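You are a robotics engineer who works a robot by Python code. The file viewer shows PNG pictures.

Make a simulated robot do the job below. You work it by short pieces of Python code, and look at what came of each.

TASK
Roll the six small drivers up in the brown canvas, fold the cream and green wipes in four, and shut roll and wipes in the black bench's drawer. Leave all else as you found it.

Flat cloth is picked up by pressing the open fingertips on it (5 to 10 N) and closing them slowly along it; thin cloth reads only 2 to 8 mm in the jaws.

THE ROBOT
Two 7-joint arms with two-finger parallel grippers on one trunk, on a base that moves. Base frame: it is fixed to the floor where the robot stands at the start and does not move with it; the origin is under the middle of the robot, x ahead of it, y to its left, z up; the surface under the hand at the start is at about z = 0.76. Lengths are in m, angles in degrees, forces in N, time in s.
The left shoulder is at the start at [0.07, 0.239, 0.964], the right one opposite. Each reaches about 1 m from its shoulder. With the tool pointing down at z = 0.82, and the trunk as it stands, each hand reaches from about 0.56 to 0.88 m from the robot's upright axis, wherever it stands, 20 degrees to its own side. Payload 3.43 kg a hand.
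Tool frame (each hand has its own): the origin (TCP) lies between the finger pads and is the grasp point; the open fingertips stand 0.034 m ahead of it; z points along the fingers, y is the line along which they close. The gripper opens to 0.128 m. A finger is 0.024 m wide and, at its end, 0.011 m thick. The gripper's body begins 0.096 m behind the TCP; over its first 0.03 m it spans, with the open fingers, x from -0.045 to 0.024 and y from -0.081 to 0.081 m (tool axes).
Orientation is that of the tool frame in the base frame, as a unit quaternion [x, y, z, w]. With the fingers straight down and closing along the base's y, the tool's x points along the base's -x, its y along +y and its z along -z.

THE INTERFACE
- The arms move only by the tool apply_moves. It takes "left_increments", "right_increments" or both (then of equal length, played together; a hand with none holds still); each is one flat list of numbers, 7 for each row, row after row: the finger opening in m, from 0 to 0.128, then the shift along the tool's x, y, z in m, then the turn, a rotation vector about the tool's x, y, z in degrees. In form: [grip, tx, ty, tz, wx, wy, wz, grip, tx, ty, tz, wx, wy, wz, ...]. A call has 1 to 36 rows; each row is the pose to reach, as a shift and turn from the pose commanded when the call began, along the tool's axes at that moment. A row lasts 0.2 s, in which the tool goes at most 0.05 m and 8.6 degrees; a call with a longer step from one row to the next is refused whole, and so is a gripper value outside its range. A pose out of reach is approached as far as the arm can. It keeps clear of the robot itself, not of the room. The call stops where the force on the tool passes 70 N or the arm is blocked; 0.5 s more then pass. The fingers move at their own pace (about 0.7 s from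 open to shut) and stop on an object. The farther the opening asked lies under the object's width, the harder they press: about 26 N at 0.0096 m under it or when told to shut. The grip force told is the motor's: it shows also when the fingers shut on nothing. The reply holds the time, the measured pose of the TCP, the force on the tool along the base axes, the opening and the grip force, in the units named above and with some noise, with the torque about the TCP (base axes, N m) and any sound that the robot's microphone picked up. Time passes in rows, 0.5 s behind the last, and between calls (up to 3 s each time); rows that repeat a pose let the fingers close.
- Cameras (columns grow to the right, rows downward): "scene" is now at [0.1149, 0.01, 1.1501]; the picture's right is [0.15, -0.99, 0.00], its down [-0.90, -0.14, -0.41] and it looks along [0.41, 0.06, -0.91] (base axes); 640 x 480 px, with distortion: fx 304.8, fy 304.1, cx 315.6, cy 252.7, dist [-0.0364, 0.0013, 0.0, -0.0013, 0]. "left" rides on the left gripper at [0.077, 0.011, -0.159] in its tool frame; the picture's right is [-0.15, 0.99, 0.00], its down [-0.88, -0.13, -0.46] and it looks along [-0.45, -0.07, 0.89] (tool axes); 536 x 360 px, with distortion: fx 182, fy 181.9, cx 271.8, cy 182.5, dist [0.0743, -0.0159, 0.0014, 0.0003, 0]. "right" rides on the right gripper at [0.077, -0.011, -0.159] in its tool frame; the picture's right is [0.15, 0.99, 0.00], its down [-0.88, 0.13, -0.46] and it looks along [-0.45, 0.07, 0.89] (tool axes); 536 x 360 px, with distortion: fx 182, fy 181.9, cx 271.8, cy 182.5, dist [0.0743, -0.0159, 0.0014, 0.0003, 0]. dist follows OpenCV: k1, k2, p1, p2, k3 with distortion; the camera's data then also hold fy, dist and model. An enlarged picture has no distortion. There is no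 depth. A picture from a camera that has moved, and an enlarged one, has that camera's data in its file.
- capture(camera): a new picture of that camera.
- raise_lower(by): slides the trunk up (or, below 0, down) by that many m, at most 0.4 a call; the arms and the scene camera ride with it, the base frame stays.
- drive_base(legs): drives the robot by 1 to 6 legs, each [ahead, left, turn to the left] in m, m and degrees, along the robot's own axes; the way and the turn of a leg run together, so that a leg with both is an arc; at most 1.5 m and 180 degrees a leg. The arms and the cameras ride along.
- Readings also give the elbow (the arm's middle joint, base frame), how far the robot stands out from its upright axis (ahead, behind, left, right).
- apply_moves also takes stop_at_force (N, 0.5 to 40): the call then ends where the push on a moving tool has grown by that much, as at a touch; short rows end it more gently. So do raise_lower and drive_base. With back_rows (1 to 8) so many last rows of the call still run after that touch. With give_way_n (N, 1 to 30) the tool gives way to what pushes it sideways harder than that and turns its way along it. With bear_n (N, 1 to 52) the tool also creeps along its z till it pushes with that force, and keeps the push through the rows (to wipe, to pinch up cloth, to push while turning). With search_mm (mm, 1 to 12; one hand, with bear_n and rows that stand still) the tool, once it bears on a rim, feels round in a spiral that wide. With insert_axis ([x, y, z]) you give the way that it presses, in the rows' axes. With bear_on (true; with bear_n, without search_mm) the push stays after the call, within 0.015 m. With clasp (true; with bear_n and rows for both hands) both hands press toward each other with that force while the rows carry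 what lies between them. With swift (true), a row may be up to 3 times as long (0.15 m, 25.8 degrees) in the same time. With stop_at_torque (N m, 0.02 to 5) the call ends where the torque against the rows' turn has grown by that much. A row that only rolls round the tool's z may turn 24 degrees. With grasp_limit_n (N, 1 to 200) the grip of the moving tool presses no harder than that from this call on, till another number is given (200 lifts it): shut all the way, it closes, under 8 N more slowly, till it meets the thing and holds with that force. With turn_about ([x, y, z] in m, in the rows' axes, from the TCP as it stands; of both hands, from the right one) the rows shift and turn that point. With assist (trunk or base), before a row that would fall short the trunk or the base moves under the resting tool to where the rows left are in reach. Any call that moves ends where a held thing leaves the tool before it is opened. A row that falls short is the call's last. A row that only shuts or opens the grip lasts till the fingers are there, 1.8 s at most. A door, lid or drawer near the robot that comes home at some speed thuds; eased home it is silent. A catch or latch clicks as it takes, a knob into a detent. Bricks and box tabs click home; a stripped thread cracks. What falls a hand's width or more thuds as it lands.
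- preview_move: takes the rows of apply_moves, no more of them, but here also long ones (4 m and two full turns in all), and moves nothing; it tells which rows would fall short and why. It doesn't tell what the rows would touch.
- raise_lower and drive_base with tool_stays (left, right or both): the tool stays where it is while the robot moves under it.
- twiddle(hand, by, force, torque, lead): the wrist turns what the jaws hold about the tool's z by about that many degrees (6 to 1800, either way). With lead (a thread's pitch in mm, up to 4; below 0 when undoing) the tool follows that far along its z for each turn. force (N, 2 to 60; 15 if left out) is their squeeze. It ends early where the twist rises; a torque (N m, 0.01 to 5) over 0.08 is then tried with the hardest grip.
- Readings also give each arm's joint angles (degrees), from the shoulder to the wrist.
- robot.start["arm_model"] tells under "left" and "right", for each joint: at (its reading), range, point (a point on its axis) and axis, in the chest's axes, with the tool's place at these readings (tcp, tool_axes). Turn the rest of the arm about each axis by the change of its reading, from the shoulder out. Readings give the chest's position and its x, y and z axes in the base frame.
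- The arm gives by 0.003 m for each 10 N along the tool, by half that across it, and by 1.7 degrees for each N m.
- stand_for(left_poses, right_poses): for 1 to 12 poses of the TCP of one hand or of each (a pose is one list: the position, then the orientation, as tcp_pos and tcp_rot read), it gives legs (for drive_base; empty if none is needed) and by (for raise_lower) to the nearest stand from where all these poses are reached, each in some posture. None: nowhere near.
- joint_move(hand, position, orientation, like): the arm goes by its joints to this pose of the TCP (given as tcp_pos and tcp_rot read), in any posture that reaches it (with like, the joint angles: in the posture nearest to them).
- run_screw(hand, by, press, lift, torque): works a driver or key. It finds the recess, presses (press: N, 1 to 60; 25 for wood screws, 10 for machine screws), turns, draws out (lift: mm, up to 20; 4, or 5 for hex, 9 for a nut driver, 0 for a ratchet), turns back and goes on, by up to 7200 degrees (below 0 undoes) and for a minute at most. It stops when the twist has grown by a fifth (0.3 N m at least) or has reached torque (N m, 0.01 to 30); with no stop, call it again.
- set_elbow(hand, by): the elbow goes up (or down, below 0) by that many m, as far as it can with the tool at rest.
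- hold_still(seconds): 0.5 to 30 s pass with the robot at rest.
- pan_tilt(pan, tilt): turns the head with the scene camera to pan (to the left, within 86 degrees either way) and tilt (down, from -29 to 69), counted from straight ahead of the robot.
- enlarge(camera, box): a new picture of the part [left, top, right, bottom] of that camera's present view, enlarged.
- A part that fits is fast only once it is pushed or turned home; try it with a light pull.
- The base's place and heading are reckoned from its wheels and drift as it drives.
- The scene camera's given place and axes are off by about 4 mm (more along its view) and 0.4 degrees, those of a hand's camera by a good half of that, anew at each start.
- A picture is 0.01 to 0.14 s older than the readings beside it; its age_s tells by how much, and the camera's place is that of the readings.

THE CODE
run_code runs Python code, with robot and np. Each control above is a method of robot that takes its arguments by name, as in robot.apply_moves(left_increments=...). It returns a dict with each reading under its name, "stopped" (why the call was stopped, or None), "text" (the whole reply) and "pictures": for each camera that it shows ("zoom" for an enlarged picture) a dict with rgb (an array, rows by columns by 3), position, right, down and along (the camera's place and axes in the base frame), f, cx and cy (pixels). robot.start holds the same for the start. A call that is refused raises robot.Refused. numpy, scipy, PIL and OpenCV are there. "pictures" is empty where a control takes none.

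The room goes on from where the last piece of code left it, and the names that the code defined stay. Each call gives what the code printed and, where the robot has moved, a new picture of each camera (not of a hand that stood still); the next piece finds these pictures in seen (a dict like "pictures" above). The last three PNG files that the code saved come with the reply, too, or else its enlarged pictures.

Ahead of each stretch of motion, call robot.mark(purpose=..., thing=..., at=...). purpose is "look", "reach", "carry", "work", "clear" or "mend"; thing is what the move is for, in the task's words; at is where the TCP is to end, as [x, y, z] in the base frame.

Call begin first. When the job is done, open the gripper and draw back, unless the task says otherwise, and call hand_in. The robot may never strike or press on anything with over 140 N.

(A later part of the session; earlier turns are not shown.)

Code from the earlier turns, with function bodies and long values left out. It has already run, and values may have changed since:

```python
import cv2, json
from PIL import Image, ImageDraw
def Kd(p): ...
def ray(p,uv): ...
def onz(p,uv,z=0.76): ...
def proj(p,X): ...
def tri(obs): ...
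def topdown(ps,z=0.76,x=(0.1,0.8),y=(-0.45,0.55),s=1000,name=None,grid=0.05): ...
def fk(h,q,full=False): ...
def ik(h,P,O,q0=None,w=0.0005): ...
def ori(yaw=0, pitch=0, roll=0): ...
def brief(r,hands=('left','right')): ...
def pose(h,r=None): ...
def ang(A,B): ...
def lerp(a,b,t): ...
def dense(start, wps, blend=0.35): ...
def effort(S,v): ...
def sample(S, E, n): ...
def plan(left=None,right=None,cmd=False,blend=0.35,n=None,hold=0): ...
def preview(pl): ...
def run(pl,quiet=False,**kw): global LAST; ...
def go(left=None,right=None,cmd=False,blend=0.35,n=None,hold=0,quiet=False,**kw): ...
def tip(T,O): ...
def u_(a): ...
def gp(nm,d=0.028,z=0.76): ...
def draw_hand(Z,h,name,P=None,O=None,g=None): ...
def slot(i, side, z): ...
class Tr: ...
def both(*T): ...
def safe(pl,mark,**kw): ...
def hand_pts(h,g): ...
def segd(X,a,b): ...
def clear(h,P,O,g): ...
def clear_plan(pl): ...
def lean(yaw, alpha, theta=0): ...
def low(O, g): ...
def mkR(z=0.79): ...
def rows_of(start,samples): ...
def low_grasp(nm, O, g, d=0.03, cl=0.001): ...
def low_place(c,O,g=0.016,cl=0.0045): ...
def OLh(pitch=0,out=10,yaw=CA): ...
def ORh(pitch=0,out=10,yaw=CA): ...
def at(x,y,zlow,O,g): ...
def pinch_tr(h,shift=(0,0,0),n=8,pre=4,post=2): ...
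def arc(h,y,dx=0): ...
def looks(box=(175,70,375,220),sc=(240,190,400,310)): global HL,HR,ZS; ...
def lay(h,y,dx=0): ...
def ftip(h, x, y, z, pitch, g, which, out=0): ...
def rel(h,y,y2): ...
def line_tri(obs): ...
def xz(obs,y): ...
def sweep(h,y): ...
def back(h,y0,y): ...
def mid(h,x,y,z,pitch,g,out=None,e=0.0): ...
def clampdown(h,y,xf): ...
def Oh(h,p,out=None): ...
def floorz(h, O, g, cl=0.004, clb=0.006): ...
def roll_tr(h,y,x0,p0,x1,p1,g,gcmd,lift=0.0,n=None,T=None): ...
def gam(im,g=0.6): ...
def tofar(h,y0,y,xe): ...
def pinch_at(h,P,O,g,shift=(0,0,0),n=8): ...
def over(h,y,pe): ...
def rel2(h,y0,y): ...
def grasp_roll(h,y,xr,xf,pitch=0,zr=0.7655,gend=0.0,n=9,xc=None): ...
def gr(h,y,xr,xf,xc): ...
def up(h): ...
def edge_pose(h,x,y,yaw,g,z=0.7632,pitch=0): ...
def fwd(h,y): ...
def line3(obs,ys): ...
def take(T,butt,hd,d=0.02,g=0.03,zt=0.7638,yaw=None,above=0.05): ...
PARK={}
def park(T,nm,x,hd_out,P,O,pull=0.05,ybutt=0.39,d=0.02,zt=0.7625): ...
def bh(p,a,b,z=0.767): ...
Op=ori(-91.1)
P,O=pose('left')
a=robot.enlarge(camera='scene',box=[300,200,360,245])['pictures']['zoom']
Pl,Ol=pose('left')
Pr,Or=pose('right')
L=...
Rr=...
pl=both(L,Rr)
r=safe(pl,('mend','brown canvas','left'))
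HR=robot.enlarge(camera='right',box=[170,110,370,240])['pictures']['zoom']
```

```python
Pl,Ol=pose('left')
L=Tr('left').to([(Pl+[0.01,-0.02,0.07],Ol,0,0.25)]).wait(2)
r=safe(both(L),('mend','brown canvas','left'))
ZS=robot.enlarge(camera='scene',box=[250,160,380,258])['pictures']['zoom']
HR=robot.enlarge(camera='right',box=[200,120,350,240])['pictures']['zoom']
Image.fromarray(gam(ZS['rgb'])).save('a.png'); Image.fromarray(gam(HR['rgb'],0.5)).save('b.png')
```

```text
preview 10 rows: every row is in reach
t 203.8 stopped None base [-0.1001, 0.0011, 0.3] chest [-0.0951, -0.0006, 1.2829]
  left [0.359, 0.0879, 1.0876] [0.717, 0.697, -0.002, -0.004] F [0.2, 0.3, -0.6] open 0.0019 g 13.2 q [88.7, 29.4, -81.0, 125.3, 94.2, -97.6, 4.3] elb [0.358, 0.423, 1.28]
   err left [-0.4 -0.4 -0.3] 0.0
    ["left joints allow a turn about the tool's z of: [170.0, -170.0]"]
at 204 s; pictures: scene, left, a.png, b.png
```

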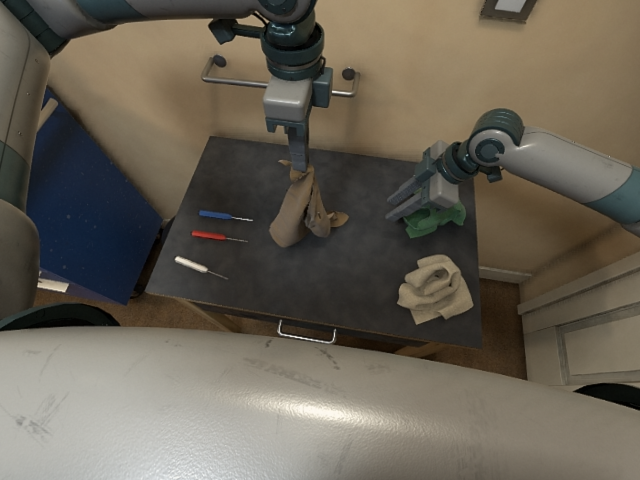

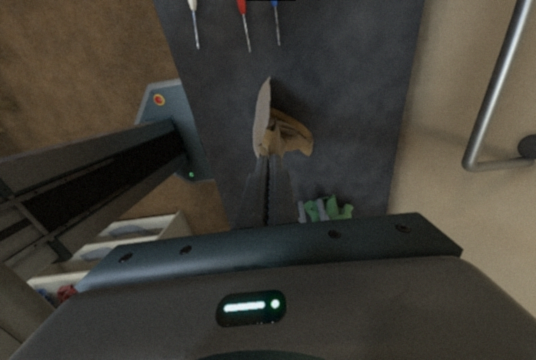

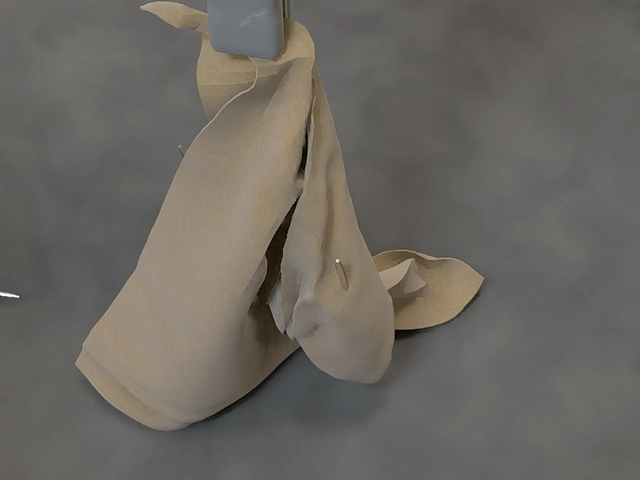

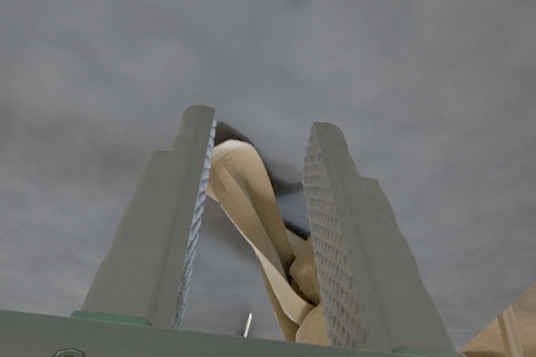

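```python
print('tube end',tri([(ZS,(378,380)),(HR,(300,262))]))
print('far corner',tri([(ZS,(484,279)),(HR,(222,143))]))
a=robot.enlarge(camera='scene',box=[295,190,355,245])['pictures']['zoom']; Image.fromarray(gam(a['rgb'],0.55)).save('a.png')
b=robot.enlarge(camera='right',box=[255,165,315,235])['pictures']['zoom']; Image.fromarray(cv2.resize(gam(b['rgb'],0.5),None,fx=2,fy=2,interpolation=cv2.INTER_CUBIC)).save('b.png')
c=robot.enlarge(camera='left',box=[235,70,335,170])['pictures']['zoom']; Image.fromarray(cv2.resize(gam(c['rgb'],0.6),None,fx=2,fy=2,interpolation=cv2.INTER_CUBIC)).save('c.png')
```

```text
tube end (array([0.3679, 0.0407, 0.8157]), array([0.0158, 0.0158]))
far corner (array([ 0.4382, -0.012 ,  0.7828]), array([0.0006, 0.0006]))
at 206 s; pictures: a.png, b.png, c.png
```

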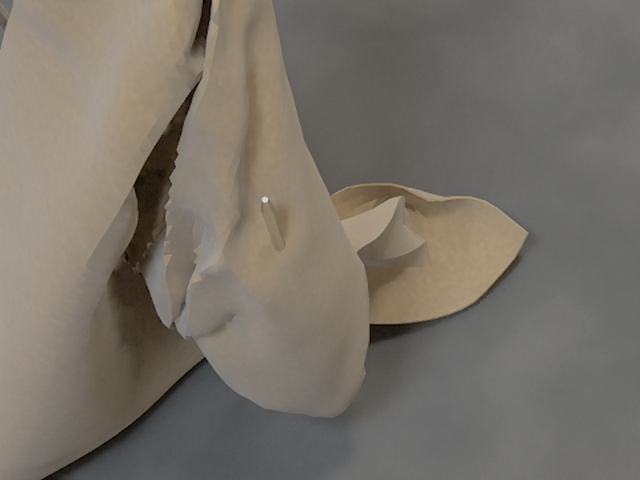

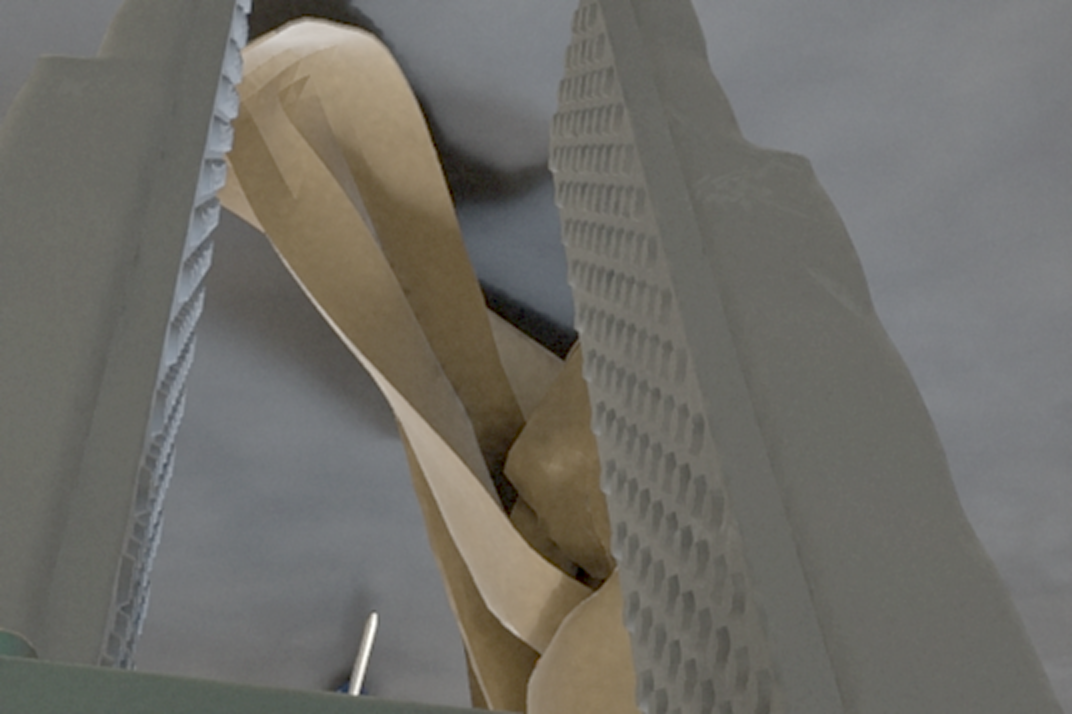

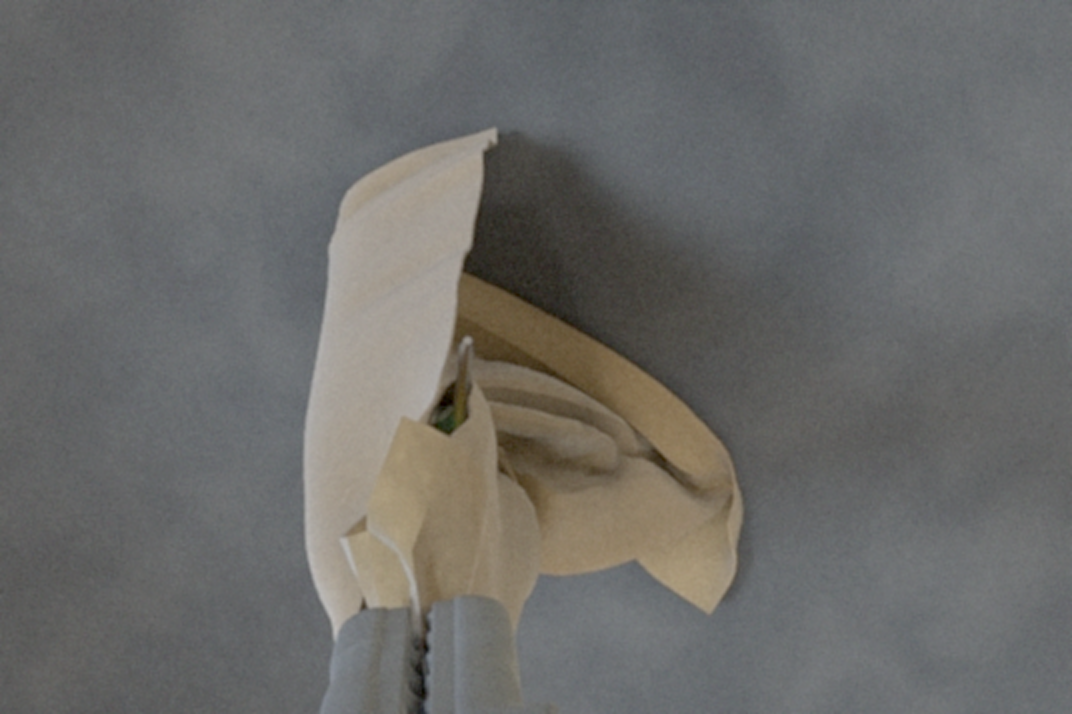

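```python
L=Tr('left').to([(tip([0.38,0.04,1.03],Op),Op,0,0.5),(tip([0.38,0.08,0.95],Op),Op,0,0.5),(tip([0.38,0.19,0.83],Op),Op,0,0.5),(tip([0.29,0.165,0.815],Op),Op,0,0.5),(tip([0.225,0.10,0.795],Op),Op,0,0.5)])
pl=both(L,Tr('right').wait(1)); clear_plan(pl)
r=safe(both(L),('mend','brown canvas','left'))
ZS=robot.enlarge(camera='scene',box=[250,180,400,292])['pictures']['zoom']
HL=robot.enlarge(camera='left',box=[260,70,460,230])['pictures']['zoom']
```

```text
clear left {'wall': 0.2436, 'rail': 0.1677, 'table': 0.035}
 clear right {'wall': 0.2044, 'rail': 0.1819, 'table': 0.0948}
 hand-hand 0.155
preview 22 rows: every row is in reach
t 210.6 stopped None base [-0.1001, 0.0011, 0.3] chest [-0.0956, -0.0006, 1.2837]
  left [0.2259, 0.1011, 0.8289] [0.714, 0.7, 0.002, -0.002] F [0.7, -0.2, 0.3] open 0.0019 g 13.5 q [58.6, 30.6, -100.7, 135.3, 52.0, -91.7, 15.6] elb [0.294, 0.43, 1.078]
   err left [ 0.9  1.1 -0.1] 0.3
    ["left joints allow a turn about the tool's z of: [220.0, -180.0]"]
at 211 s; pictures: scene, left, 273_zoom.png, 274_zoom.png
```

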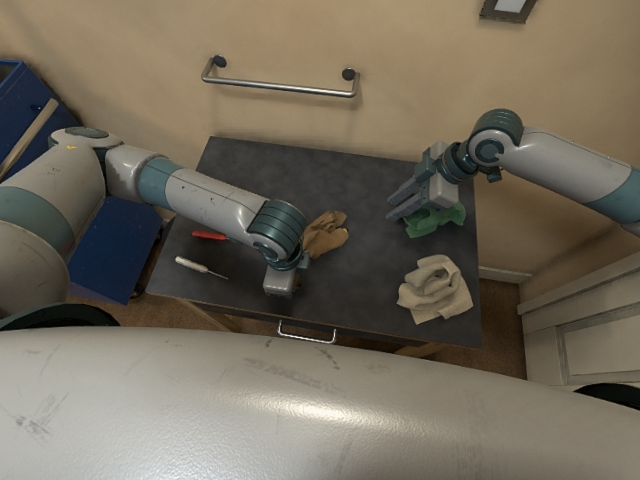

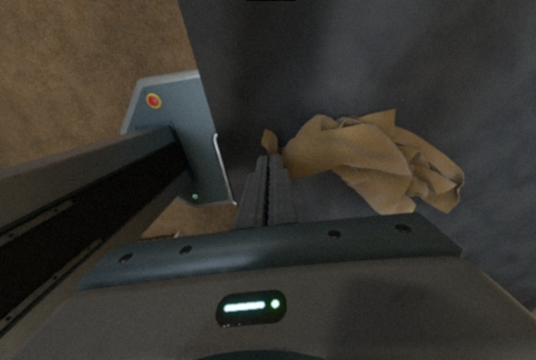

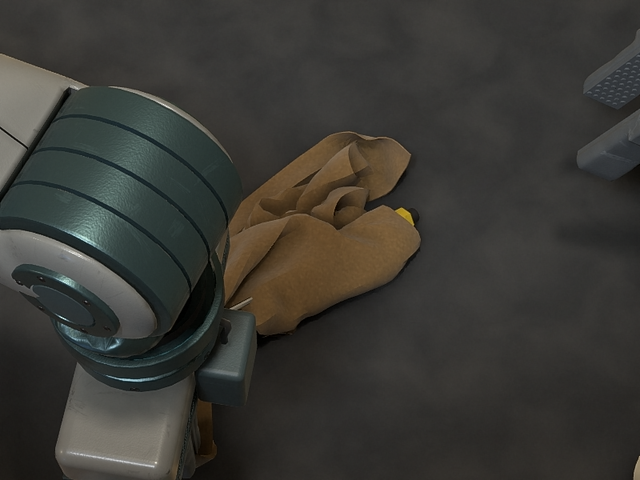

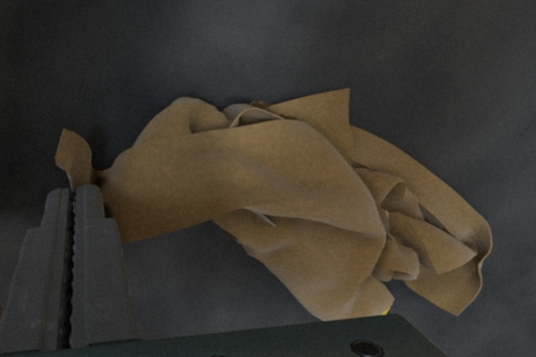

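```python
a=robot.enlarge(camera='scene',box=[312,205,366,262])['pictures']['zoom']; Image.fromarray(gam(a['rgb'],0.6)).save('a.png')
b=robot.enlarge(camera='right',box=[235,150,325,235])['pictures']['zoom']; Image.fromarray(gam(b['rgb'],0.5)).save('b.png')
print(onz(ZS,[(418,214),(398,214)],0.767))
```

```text
[[ 0.4078 -0.0156  0.767 ]
 [ 0.4059 -0.0034  0.767 ]]
at 211 s; pictures: a.png, b.png
```

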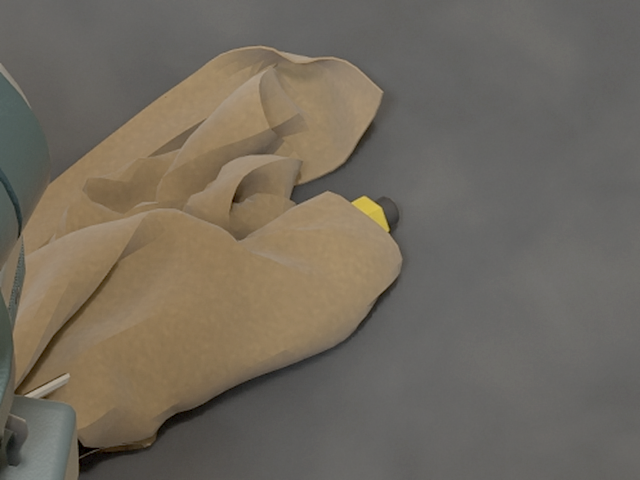

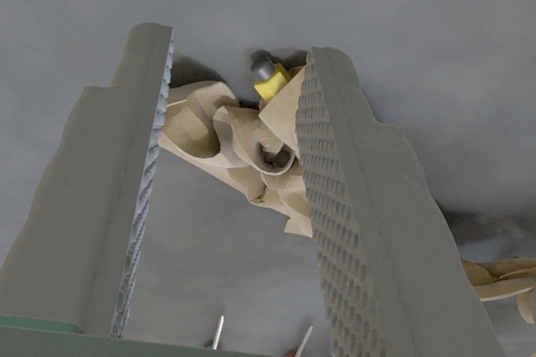

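```python
c,e=tri([(a,(393,210)),(b,(260,63))]); print(c,e); print(bh(b,(260,63),(281,100),0.768), bh(a,(393,210),(362,220),0.768))
hd=122; O=ori(hd)
Rr=Tr('right').to([(tip(np.r_[c[:2],0.80],O),O,0.03)])
pl=both(Tr('left').wait(1),Rr); clear_plan(pl)
r=safe(both(Rr),('mend','yellow driver','right'))
HR=robot.enlarge(camera='right',box=[205,115,345,225])['pictures']['zoom']; Image.fromarray(gam(HR['rgb'],0.55)).save('b.png')
```

```text
[ 0.4057 -0.0139  0.7711] [0.0007 0.0007]
(array([ 0.406, -0.01 ]), 120.1) (array([ 0.4067, -0.0143]), 118.7)
 clear left {'wall': 0.3976, 'rail': 0.3223, 'table': 0.0348}
 clear right {'wall': 0.2019, 'rail': 0.1398, 'table': 0.04}
 hand-hand 0.082
preview 7 rows: every row is in reach
t 212.5 stopped None base [-0.1001, 0.0011, 0.3] chest [-0.0954, 0.0006, 1.2837]
  right [0.4057, -0.0132, 0.8345] [0.875, -0.485, -0.002, -0.002] F [5.2, -5.2, 0.4] open 0.0319 g 0.1 q [65.8, 18.9, -92.5, 103.4, 65.2, -85.2, -36.0] elb [0.349, -0.347, 1.113]
   err right [-0.   0.7  0.5] 0.3
    ["right joints allow a turn about the tool's z of: [230.0, -140.0]"]
at 212 s; pictures: scene, right, b.png
```

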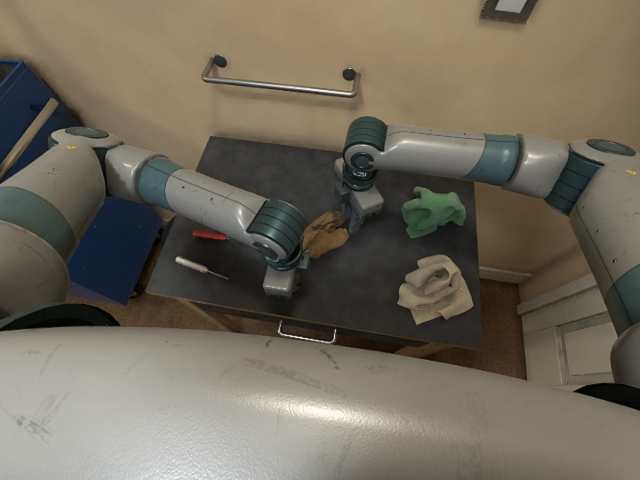

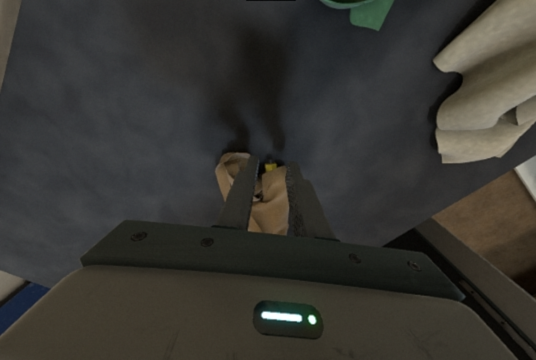

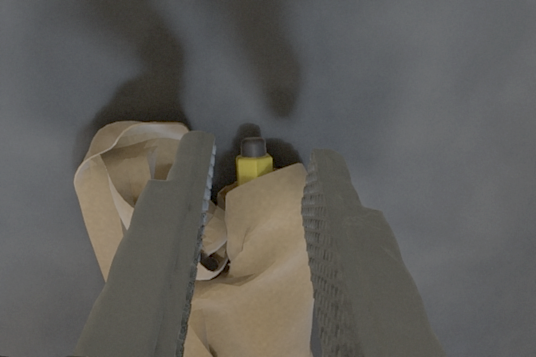

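```python
P,O=pose('right'); u=u_(122); Pb=P.copy(); Pb[2]=0.7635+0.034
r=run(both(Tr('right').to([(Pb-u*0.011+[0,0,0.02],O,0.024,0.6),(Pb-u*0.011,O,0.024,0.4),(Pb+u*0.002,O,0.024,0.2)],blend=0.2).to([(Pb+u*0.002,O,0)],n=1).wait(1)),grasp_limit_n=16)
if r['right_opening']>0.008:
    r=run(both(Tr('right').to([(Pb-u*0.06+[0,0,0.001],O,0)],n=8)),stop_at_force=6)
ZS=robot.enlarge(camera='scene',box=[270,180,420,292])['pictures']['zoom']
HR=robot.enlarge(camera='right',box=[205,125,345,235])['pictures']['zoom']
```

```text
t 214.6 stopped None base [-0.1001, 0.0011, 0.3] chest [-0.0954, 0.0004, 1.2837]
  right [0.4043, -0.0113, 0.7977] [0.875, -0.483, -0.002, -0.001] F [5.1, -4.9, 0.2] open 0.0154 g 16.1 q [63.0, 18.1, -94.0, 100.0, 62.3, -82.6, -37.5] elb [0.341, -0.341, 1.0931]
   err right [-0.3  0.2  0.2] 0.2
    ["right joints allow a turn about the tool's z of: [240.0, -140.0]"]
t 217.7 stopped None base [-0.1001, 0.0011, 0.3] chest [-0.0953, 0.0001, 1.2837]
  right [0.4374, -0.0642, 0.7981] [0.875, -0.484, -0.002, -0.001] F [0.0, 0.1, 0.1] open 0.0154 g 16.4 q [64.0, 23.7, -93.0, 98.3, 64.2, -80.4, -44.6] elb [0.334, -0.381, 1.105]
   err right [-0.1 -0.1 -0.4] 0.2
    ["right joints allow a turn about the tool's z of: [250.0, -130.0]"]
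at 218 s; pictures: scene, right, 284_zoom.png, 285_zoom.png
```

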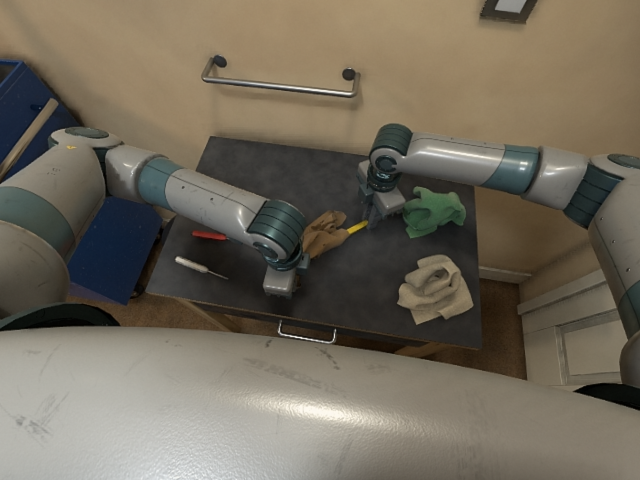

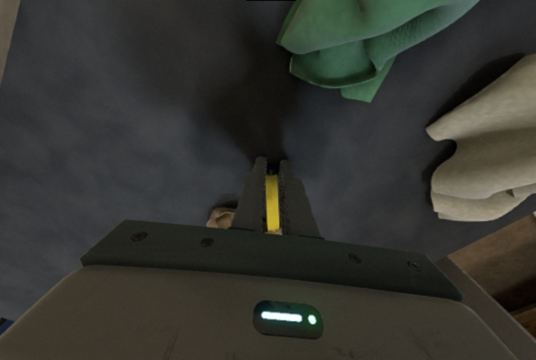

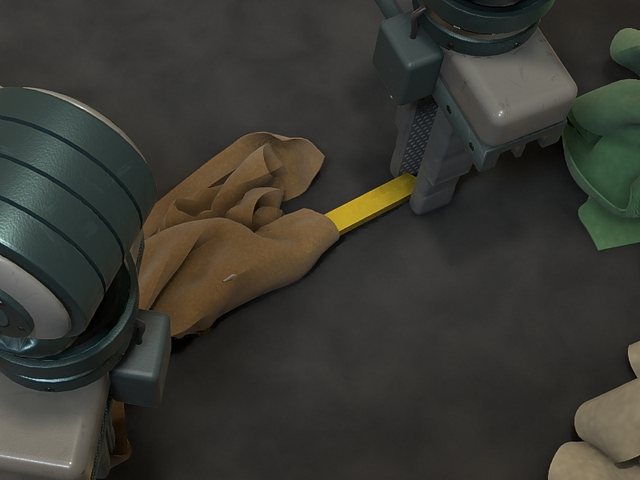

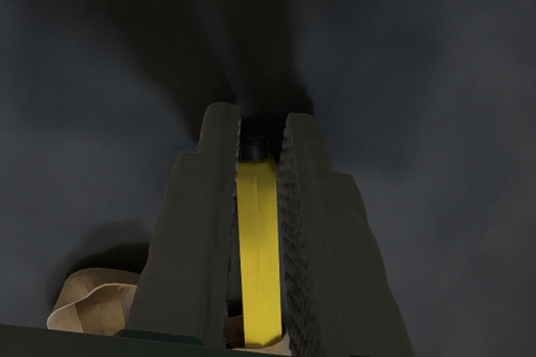

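```python
Opk=ori(89); Pp=tip([0.595,-0.092,0.7625],Opk); PARK['yellow']=((0.595,-0.094),89)
Rr=Tr('right').to([(tip([0.485,-0.105,0.765],ori(128)),ori(128),0,0.5),(tip([0.545,-0.115,0.766],ori(135)),ori(135),0,0.5),(Pp+[-0.005,-0.005,0.004],ori(100),0,0.6),(Pp,Opk,0,0.4)])
Rr.to([(Pp,Opk,0.028)],n=2).to([(Pp+[-0.003,0,0.035],Opk,0.03,0.8),(tip([0.44,-0.035,0.83],ori(120)),ori(120),0.04)])
pl=both(Tr('left').wait(1),Rr); clear_plan(pl)
r=safe(both(Rr),('mend','yellow driver','right'))
HR=robot.enlarge(camera='right',box=[205,130,345,240])['pictures']['zoom']; Image.fromarray(gam(HR['rgb'],0.55)).save('b.png')
ZS=robot.enlarge(camera='scene',box=[300,200,370,262])['pictures']['zoom']; Image.fromarray(gam(ZS['rgb'],0.6)).save('a.png')
HL=robot.enlarge(camera='left',box=[320,90,480,230])['pictures']['zoom']; Image.fromarray(gam(HL['rgb'],0.6)).save('c.png')
```

```text
clear left {'wall': 0.3975, 'rail': 0.3222, 'table': 0.0347}
 clear right {'wall': 0.0283, 'rail': 0.0367, 'table': 0.0025}
 hand-hand 0.116
preview 25 rows: every row is in reach
t 223.5 stopped None base [-0.1001, 0.0011, 0.3] chest [-0.0952, 0.0003, 1.2827]
  right [0.4404, -0.0353, 0.8643] [0.865, -0.502, 0.003, -0.001] F [-0.1, -0.4, 0.5] open 0.0386 g 0.0 q [70.3, 21.1, -92.0, 101.8, 69.5, -84.9, -37.7] elb [0.357, -0.363, 1.143]
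   err right [ 0.4 -0.3  0.3] 0.4
    ["right joints allow a turn about the tool's z of: [230.0, -140.0]"]
at 223 s; pictures: scene, right, b.png, a.png, c.png
```

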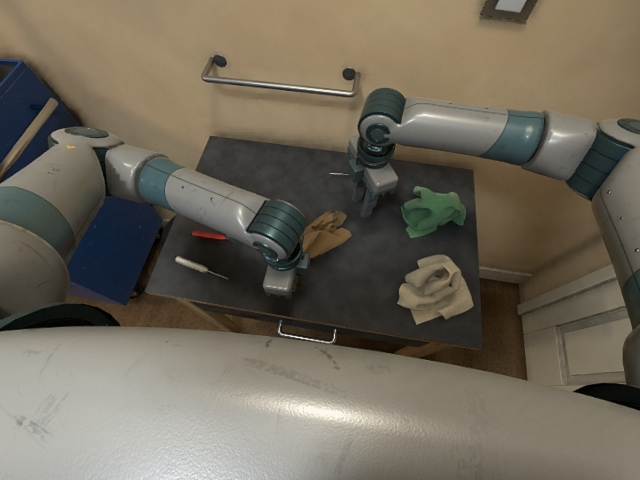

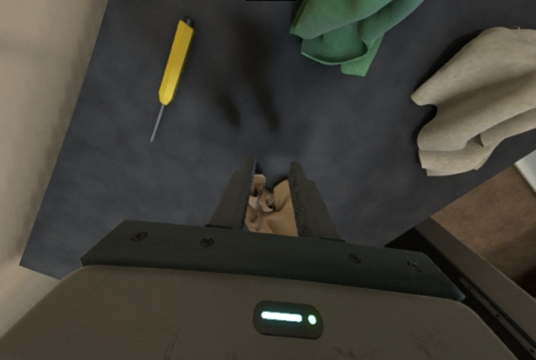

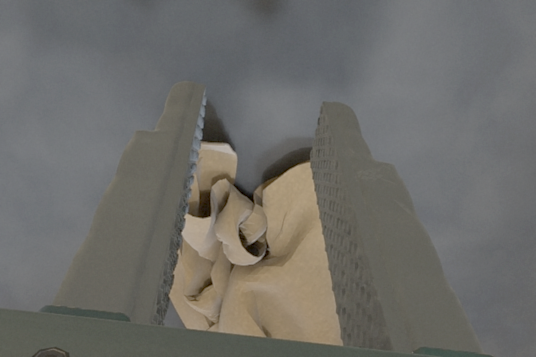

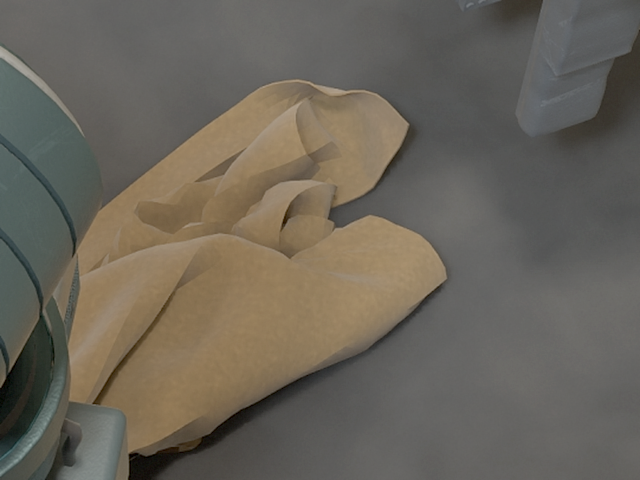

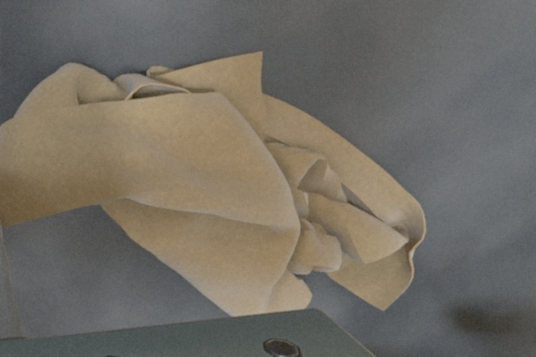

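```python
cn=tri([(ZS,(408,125)),(HL,(386,310))]); print(cn, onz(ZS,[(360,135),(300,82),(375,185)],0.768))
O=ori(110); Pp=tip([0.452,0.014,0.7645],O)
robot.mark(purpose='mend',thing='brown canvas',at=list(map(float,Pp)))
r=run(both(Tr('right').to([(Pp+[0,0,0.03],O,0.042),(Pp,O,0.042,0.4)])),quiet=True,grasp_limit_n=14)
r=run(both(pinch_tr('right',pre=3,n=6,post=1)),bear_n=5)
P,O=pose('right'); Pl,Ol=pose('left')
Rr=Tr('right').to([(P+[0,-0.02,0.05],O,0,0.5),(P+[-0.03,-0.02,0.15],O,0,0.5)])
L=Tr('left').to([(tip([0.25,0.17,0.79],Op),Op,0,0.5)])
pl=both(L,Rr); clear_plan(pl); r=run(pl)
ZS=robot.enlarge(camera='scene',box=[250,170,400,282])['pictures']['zoom']
HL=robot.enlarge(camera='left',box=[260,90,460,240])['pictures']['zoom']
```

```text
(array([ 0.4374, -0.0052,  0.7857]), array([0.0005, 0.0005])) [[0.4412 0.0102 0.768 ]
 [0.4592 0.0335 0.768 ]
 [0.4223 0.0027 0.768 ]]
t 228.9 stopped None base [-0.1001, 0.0011, 0.3] chest [-0.0955, 0.0007, 1.2827]
  right [0.4516, 0.0139, 0.7957] [0.819, -0.574, -0.003, 0.001] F [-1.2, 0.7, 3.3] open 0.0022 g 13.5 q [64.4, 13.2, -92.6, 88.7, 65.2, -81.3, -31.8] elb [0.353, -0.305, 1.098]
   err right [ 0.2 -0.3 -3. ] 0.3
    ["right joints allow a turn about the tool's z of: [250.0, -140.0]"]
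 clear left {'wall': 0.3736, 'rail': 0.2987, 'table': 0.03}
 clear right {'wall': 0.1674, 'rail': 0.0944, 'table': 0.0131}
 hand-hand 0.091
t 231.1 stopped None base [-0.1001, 0.0011, 0.3] chest [-0.0952, 0.0008, 1.2836]
  left [0.2501, 0.1699, 0.8244] [0.714, 0.7, 0.001, -0.001] F [-0.2, -0.4, 0.6] open 0.0019 g 12.8 q [60.2, 42.0, -100.8, 135.3, 52.2, -85.6, 5.8] elb [0.261, 0.503, 1.11]
  right [0.4216, -0.0064, 0.9444] [0.819, -0.574, -0.001, -0.001] F [-0.4, 0.2, -0.3] open 0.0022 g 13.5 q [74.1, 18.4, -86.0, 106.9, 75.1, -93.0, -22.3] elb [0.372, -0.343, 1.172]
   err left [ 0.1 -0.1  0.4] 0.2
   err right [ 0.  -0.3 -1.3] 0.3
    ["left joints allow a turn about the tool's z of: [200.0, -190.0]", "right joints allow a turn about the tool's z of: [200.0, -150.0]"]
at 231 s; pictures: scene, right, left, 296_zoom.png, 297_zoom.png
```

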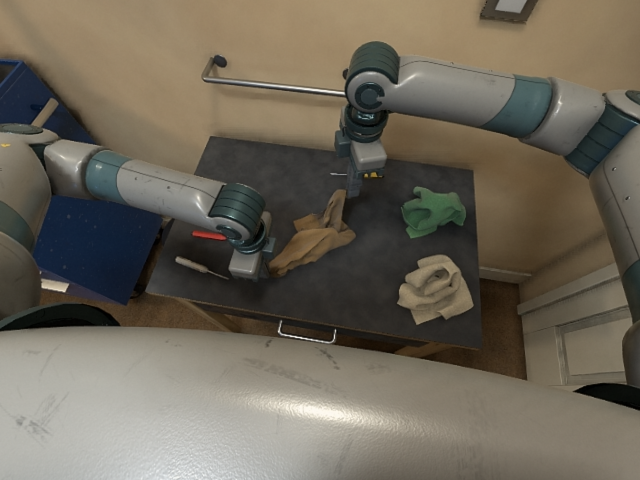

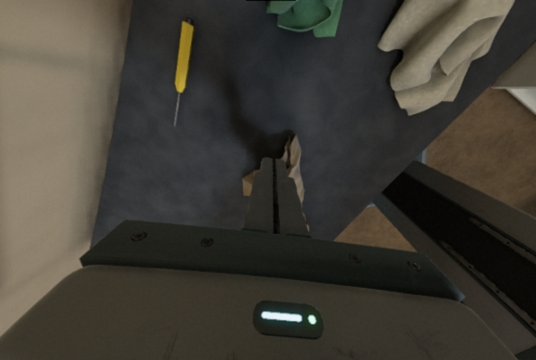

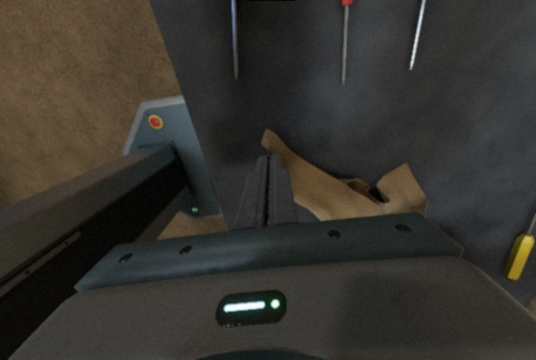

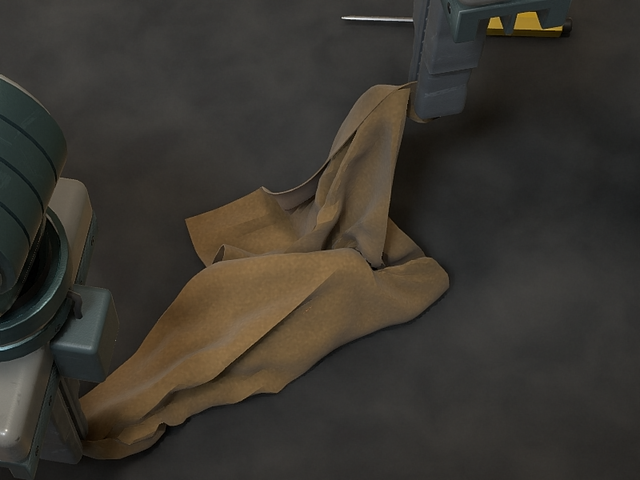

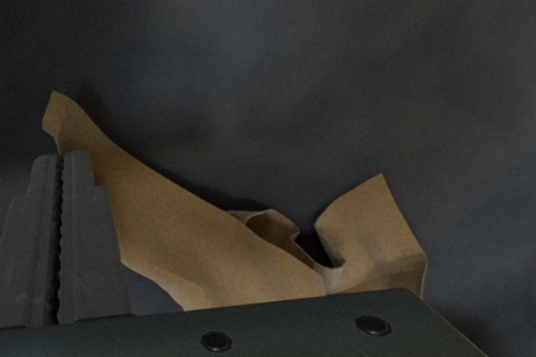

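```python
P,O=pose('right')
Rr=Tr('right').to([(tip([0.39,0.0,1.065],O),O,0,0.35)]).wait(2)
L=Tr('left').to([(tip([0.275,0.15,0.82],Op),Op,0,0.2)])
pl=both(L,Rr); clear_plan(pl); r=safe(pl,('mend','brown canvas','right'))
ZS=robot.enlarge(camera='scene',box=[250,150,410,282])['pictures']['zoom']
HL=robot.enlarge(camera='left',box=[260,90,460,240])['pictures']['zoom']
```

```text
clear left {'wall': 0.3486, 'rail': 0.2726, 'table': 0.0336}
 clear right {'wall': 0.2, 'rail': 0.1338, 'table': 0.1589}
 hand-hand 0.092
preview 13 rows: every row is in reach
t 234.1 stopped None base [-0.1001, 0.0011, 0.3] chest [-0.0952, 0.0008, 1.2826]
  left [0.2746, 0.1504, 0.8535] [0.714, 0.7, -0.002, 0.002] F [0.0, 0.1, 0.8] open 0.0019 g 13.3 q [63.8, 39.5, -97.6, 134.2, 58.3, -87.0, 5.6] elb [0.282, 0.487, 1.124]
  right [0.3901, -0.0003, 1.0988] [0.819, -0.574, -0.002, 0.0] F [-0.4, 0.4, -0.3] open 0.0022 g 13.7 q [89.3, 17.4, -80.4, 113.3, 93.0, -98.8, -13.7] elb [0.389, -0.3359, 1.283]
   err left [-0.4  0.4 -0.5] 0.3
   err right [ 0.1 -0.2 -0.2] 0.2
    ["left joints allow a turn about the tool's z of: [200.0, -180.0]", "right joints allow a turn about the tool's z of: [190.0, -150.0]"]
at 234 s; pictures: scene, right, left, 301_zoom.png, 302_zoom.png
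```

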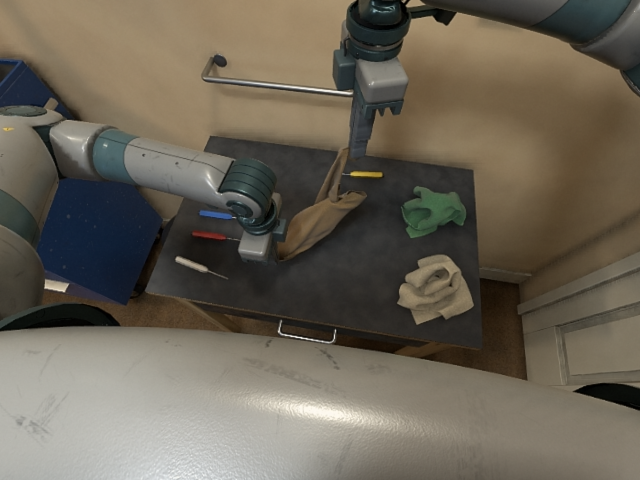

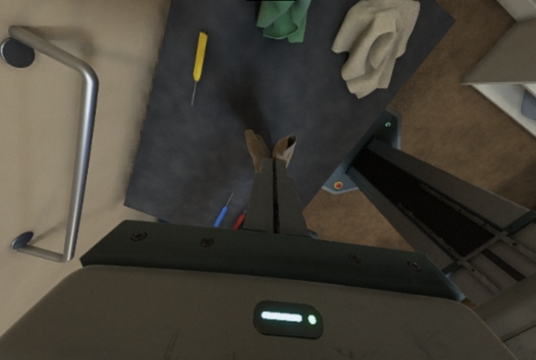

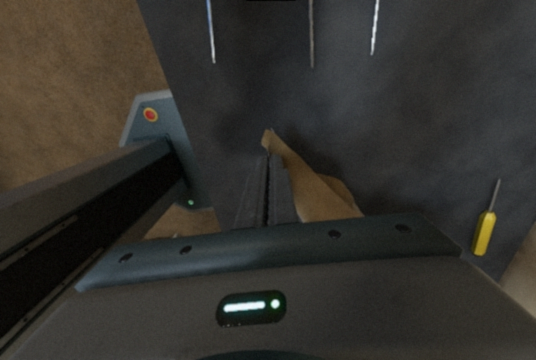

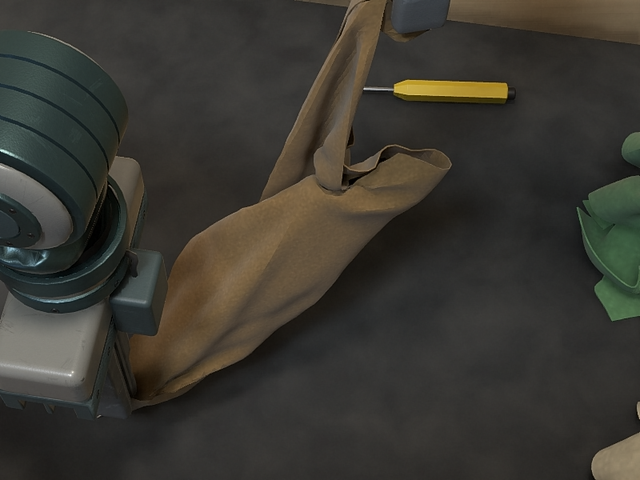

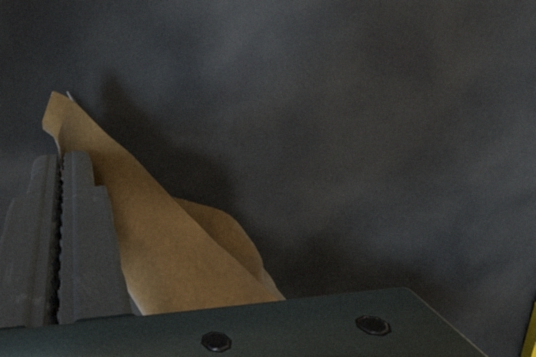

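```python
P,O=pose('right')
Rr=Tr('right').to([(tip([0.40,-0.06,1.10],O),O,0,0.35)])
L=Tr('left').to([(tip([0.29,0.13,0.87],Op),Op,0,0.3),(tip([0.30,0.06,0.875],Op),Op,0,0.3)])
pl=both(L,Rr); clear_plan(pl); r=safe(pl,('mend','brown canvas','right'))
ZS=robot.enlarge(camera='scene',box=[250,150,430,290])['pictures']['zoom']
HL=robot.enlarge(camera='left',box=[200,60,420,225])['pictures']['zoom']
```

```text
clear left {'wall': 0.3236, 'rail': 0.2476, 'table': 0.0662}
 clear right {'wall': 0.2193, 'rail': 0.2225, 'table': 0.3086}
 hand-hand 0.077
preview 10 rows: every row is in reach
t 238.7 stopped None base [-0.1001, 0.0011, 0.3] chest [-0.0949, 0.0001, 1.2832]
  left [0.3003, 0.0593, 0.9089] [0.714, 0.7, 0.0, -0.001] F [-0.8, 0.4, 1.0] open 0.0019 g 13.7 q [70.0, 25.2, -93.1, 128.9, 68.5, -92.5, 12.4] elb [0.346, 0.393, 1.145]
  right [0.4003, -0.0604, 1.1336] [0.819, -0.574, -0.002, 0.0] F [-0.5, 0.4, -0.3] open 0.0022 g 13.3 q [94.5, 25.6, -81.0, 115.6, 98.4, -97.9, -18.9] elb [0.369, -0.394, 1.32]
   err left [ 0.3 -0.7 -0.1] 0.1
   err right [ 0.2 -0.3 -0.4] 0.0
    ["left joints allow a turn about the tool's z of: [190.0, -170.0]", "right joints allow a turn about the tool's z of: [190.0, -150.0]"]
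at 239 s; pictures: scene, right, left, 306_zoom.png, 307_zoom.png
```

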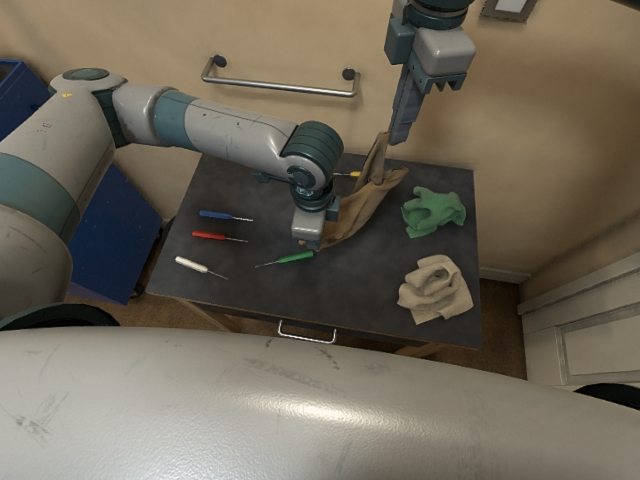

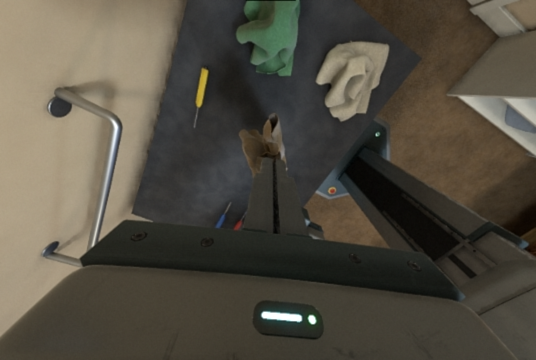

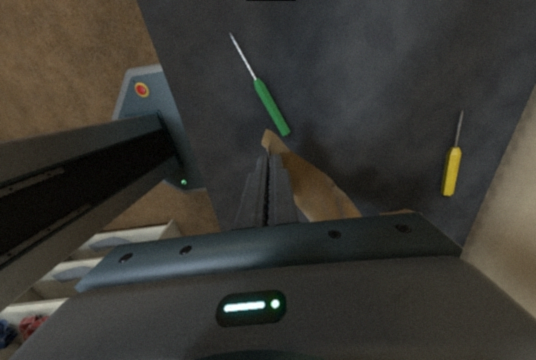

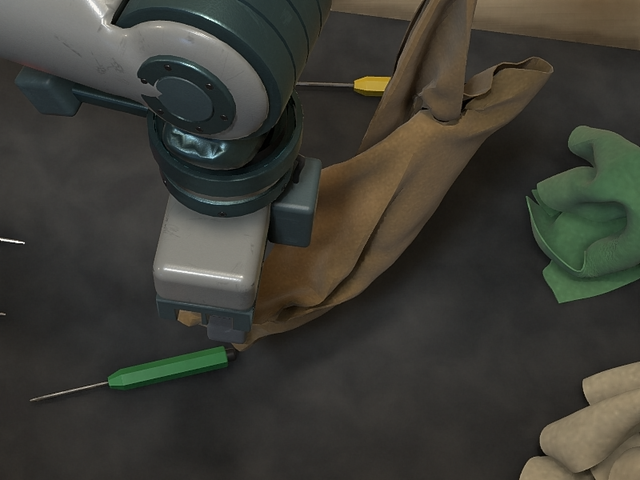

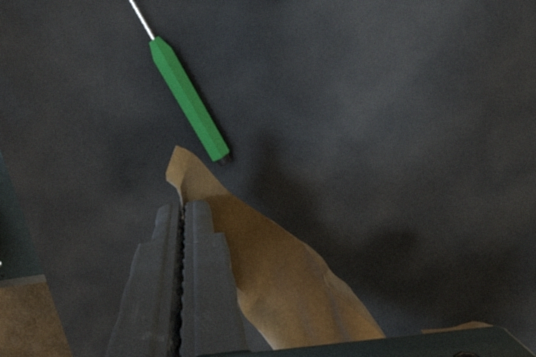

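```python
a=robot.enlarge(camera='scene',box=[350,150,420,215])['pictures']['zoom']; Image.fromarray(cv2.resize(gam(a['rgb'],0.55),None,fx=1.5,fy=1.5,interpolation=cv2.INTER_CUBIC)).save('a.png')
b=robot.enlarge(camera='right',box=[230,105,310,185])['pictures']['zoom']; Image.fromarray(cv2.resize(gam(b['rgb'],0.5),None,fx=2,fy=2,interpolation=cv2.INTER_CUBIC)).save('b.png')
```

```text
at 239 s; pictures: a.png, b.png
```

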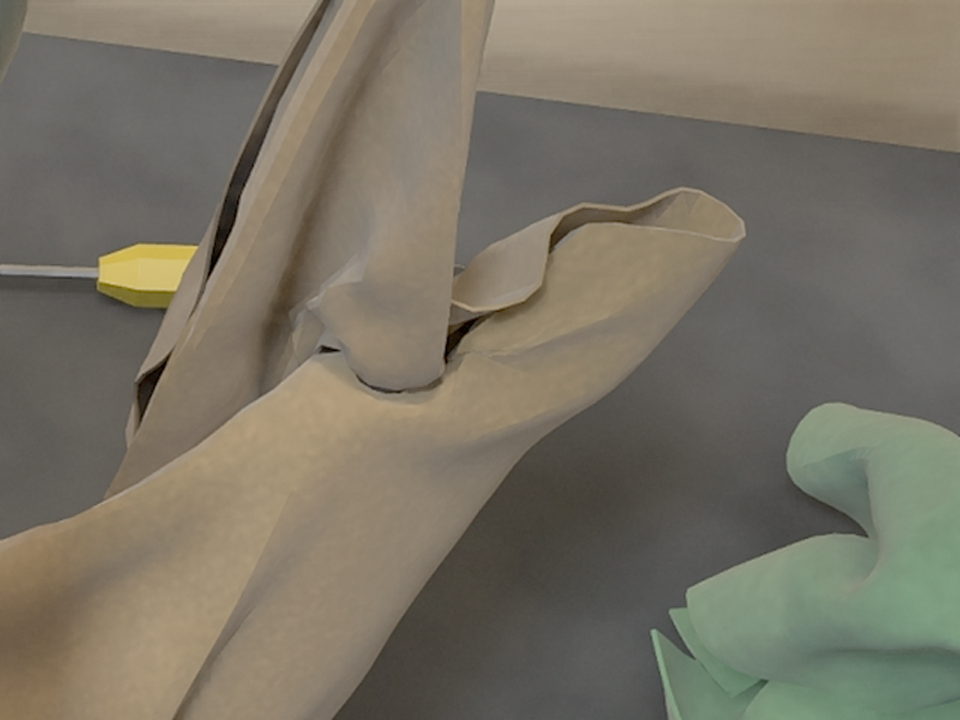

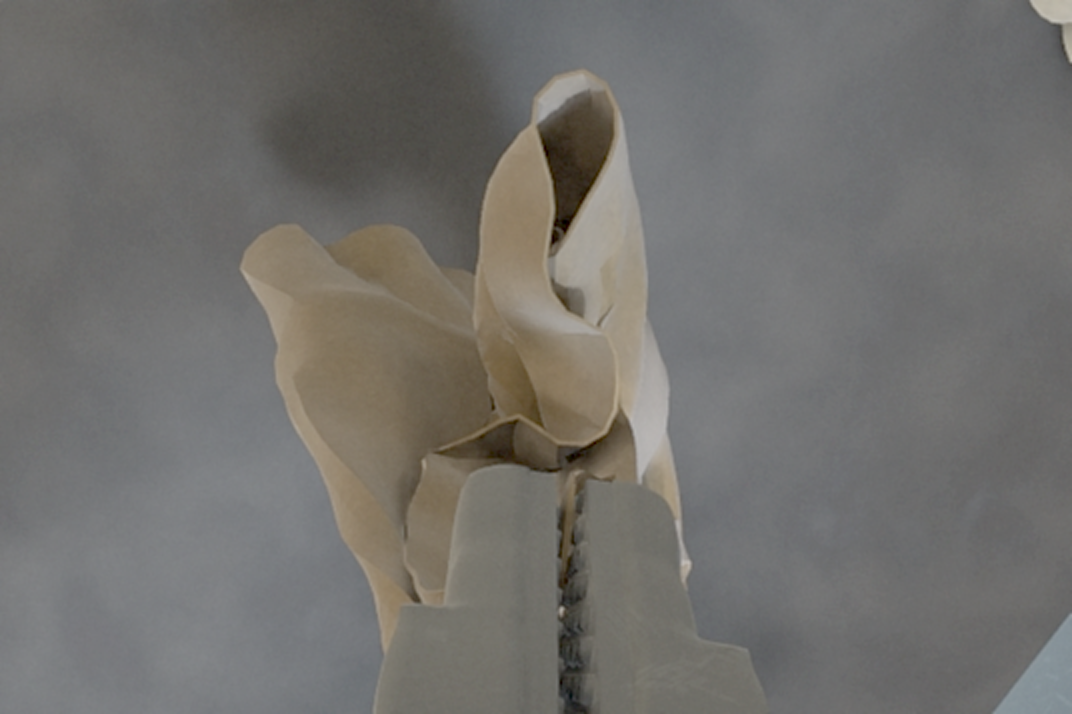

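```python
P,O=pose('right'); Oin=ori(-91.1,0,-25)
top=np.array([0.36,-0.03,1.075])
Rr=Tr('right').to([(tip(top,O),O,0,0.4)],n=7)
L=Tr('left').to([(tip([0.31,0.02,0.80],Oin),Oin,0,0.4)],n=7)
for k in range(3):
    Rr.to([(tip(top+[0,0,-0.035],O),O,0)],n=1).to([(tip(top+[0,0,0.008],O),O,0)],n=1)
Rr.wait(2)
L.until(len(Rr.sm))
Rr.to([(tip([0.44,-0.07,1.11],O),O,0,0.35)],n=9); L.to([(tip([0.32,0.02,0.86],Oin),Oin,0,0.3),(tip([0.37,0.0,0.885],Oin),Oin,0,0.3)],n=9)
pl=both(L,Rr); clear_plan(pl); r=safe(pl,('mend','orange driver','right'))
ZS=robot.enlarge(camera='scene',box=[270,150,450,290])['pictures']['zoom']
```

```text
clear left {'wall': 0.2536, 'rail': 0.1777, 'table': 0.0348}
 clear right {'wall': 0.1793, 'rail': 0.2113, 'table': 0.2799}
 hand-hand 0.08
preview 24 rows: every row is in reach
t 244.3 stopped None base [-0.1001, 0.0011, 0.3] chest [-0.0948, 0.0002, 1.2828]
  left [0.37, 0.0142, 0.9162] [0.698, 0.684, -0.149, 0.154] F [-0.4, -0.5, 0.1] open 0.0019 g 13.1 q [66.3, 33.1, -86.3, 120.8, 69.3, -67.4, -4.9] elb [0.314, 0.447, 1.133]
  right [0.4397, -0.0703, 1.1445] [0.819, -0.574, -0.002, 0.0] F [-0.7, 0.3, 0.1] open 0.0022 g 14.0 q [94.9, 26.0, -80.4, 108.9, 97.9, -99.4, -25.9] elb [0.368, -0.397, 1.323]
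   err left [ 0.  -0.2  0.4] 0.3
   err right [-0.4 -0.2  0.5] 0.0
    ["left joints allow a turn about the tool's z of: [210.0, -200.0]", "right joints allow a turn about the tool's z of: [200.0, -140.0]"]
at 244 s; pictures: scene, right, left, 313_zoom.png
```

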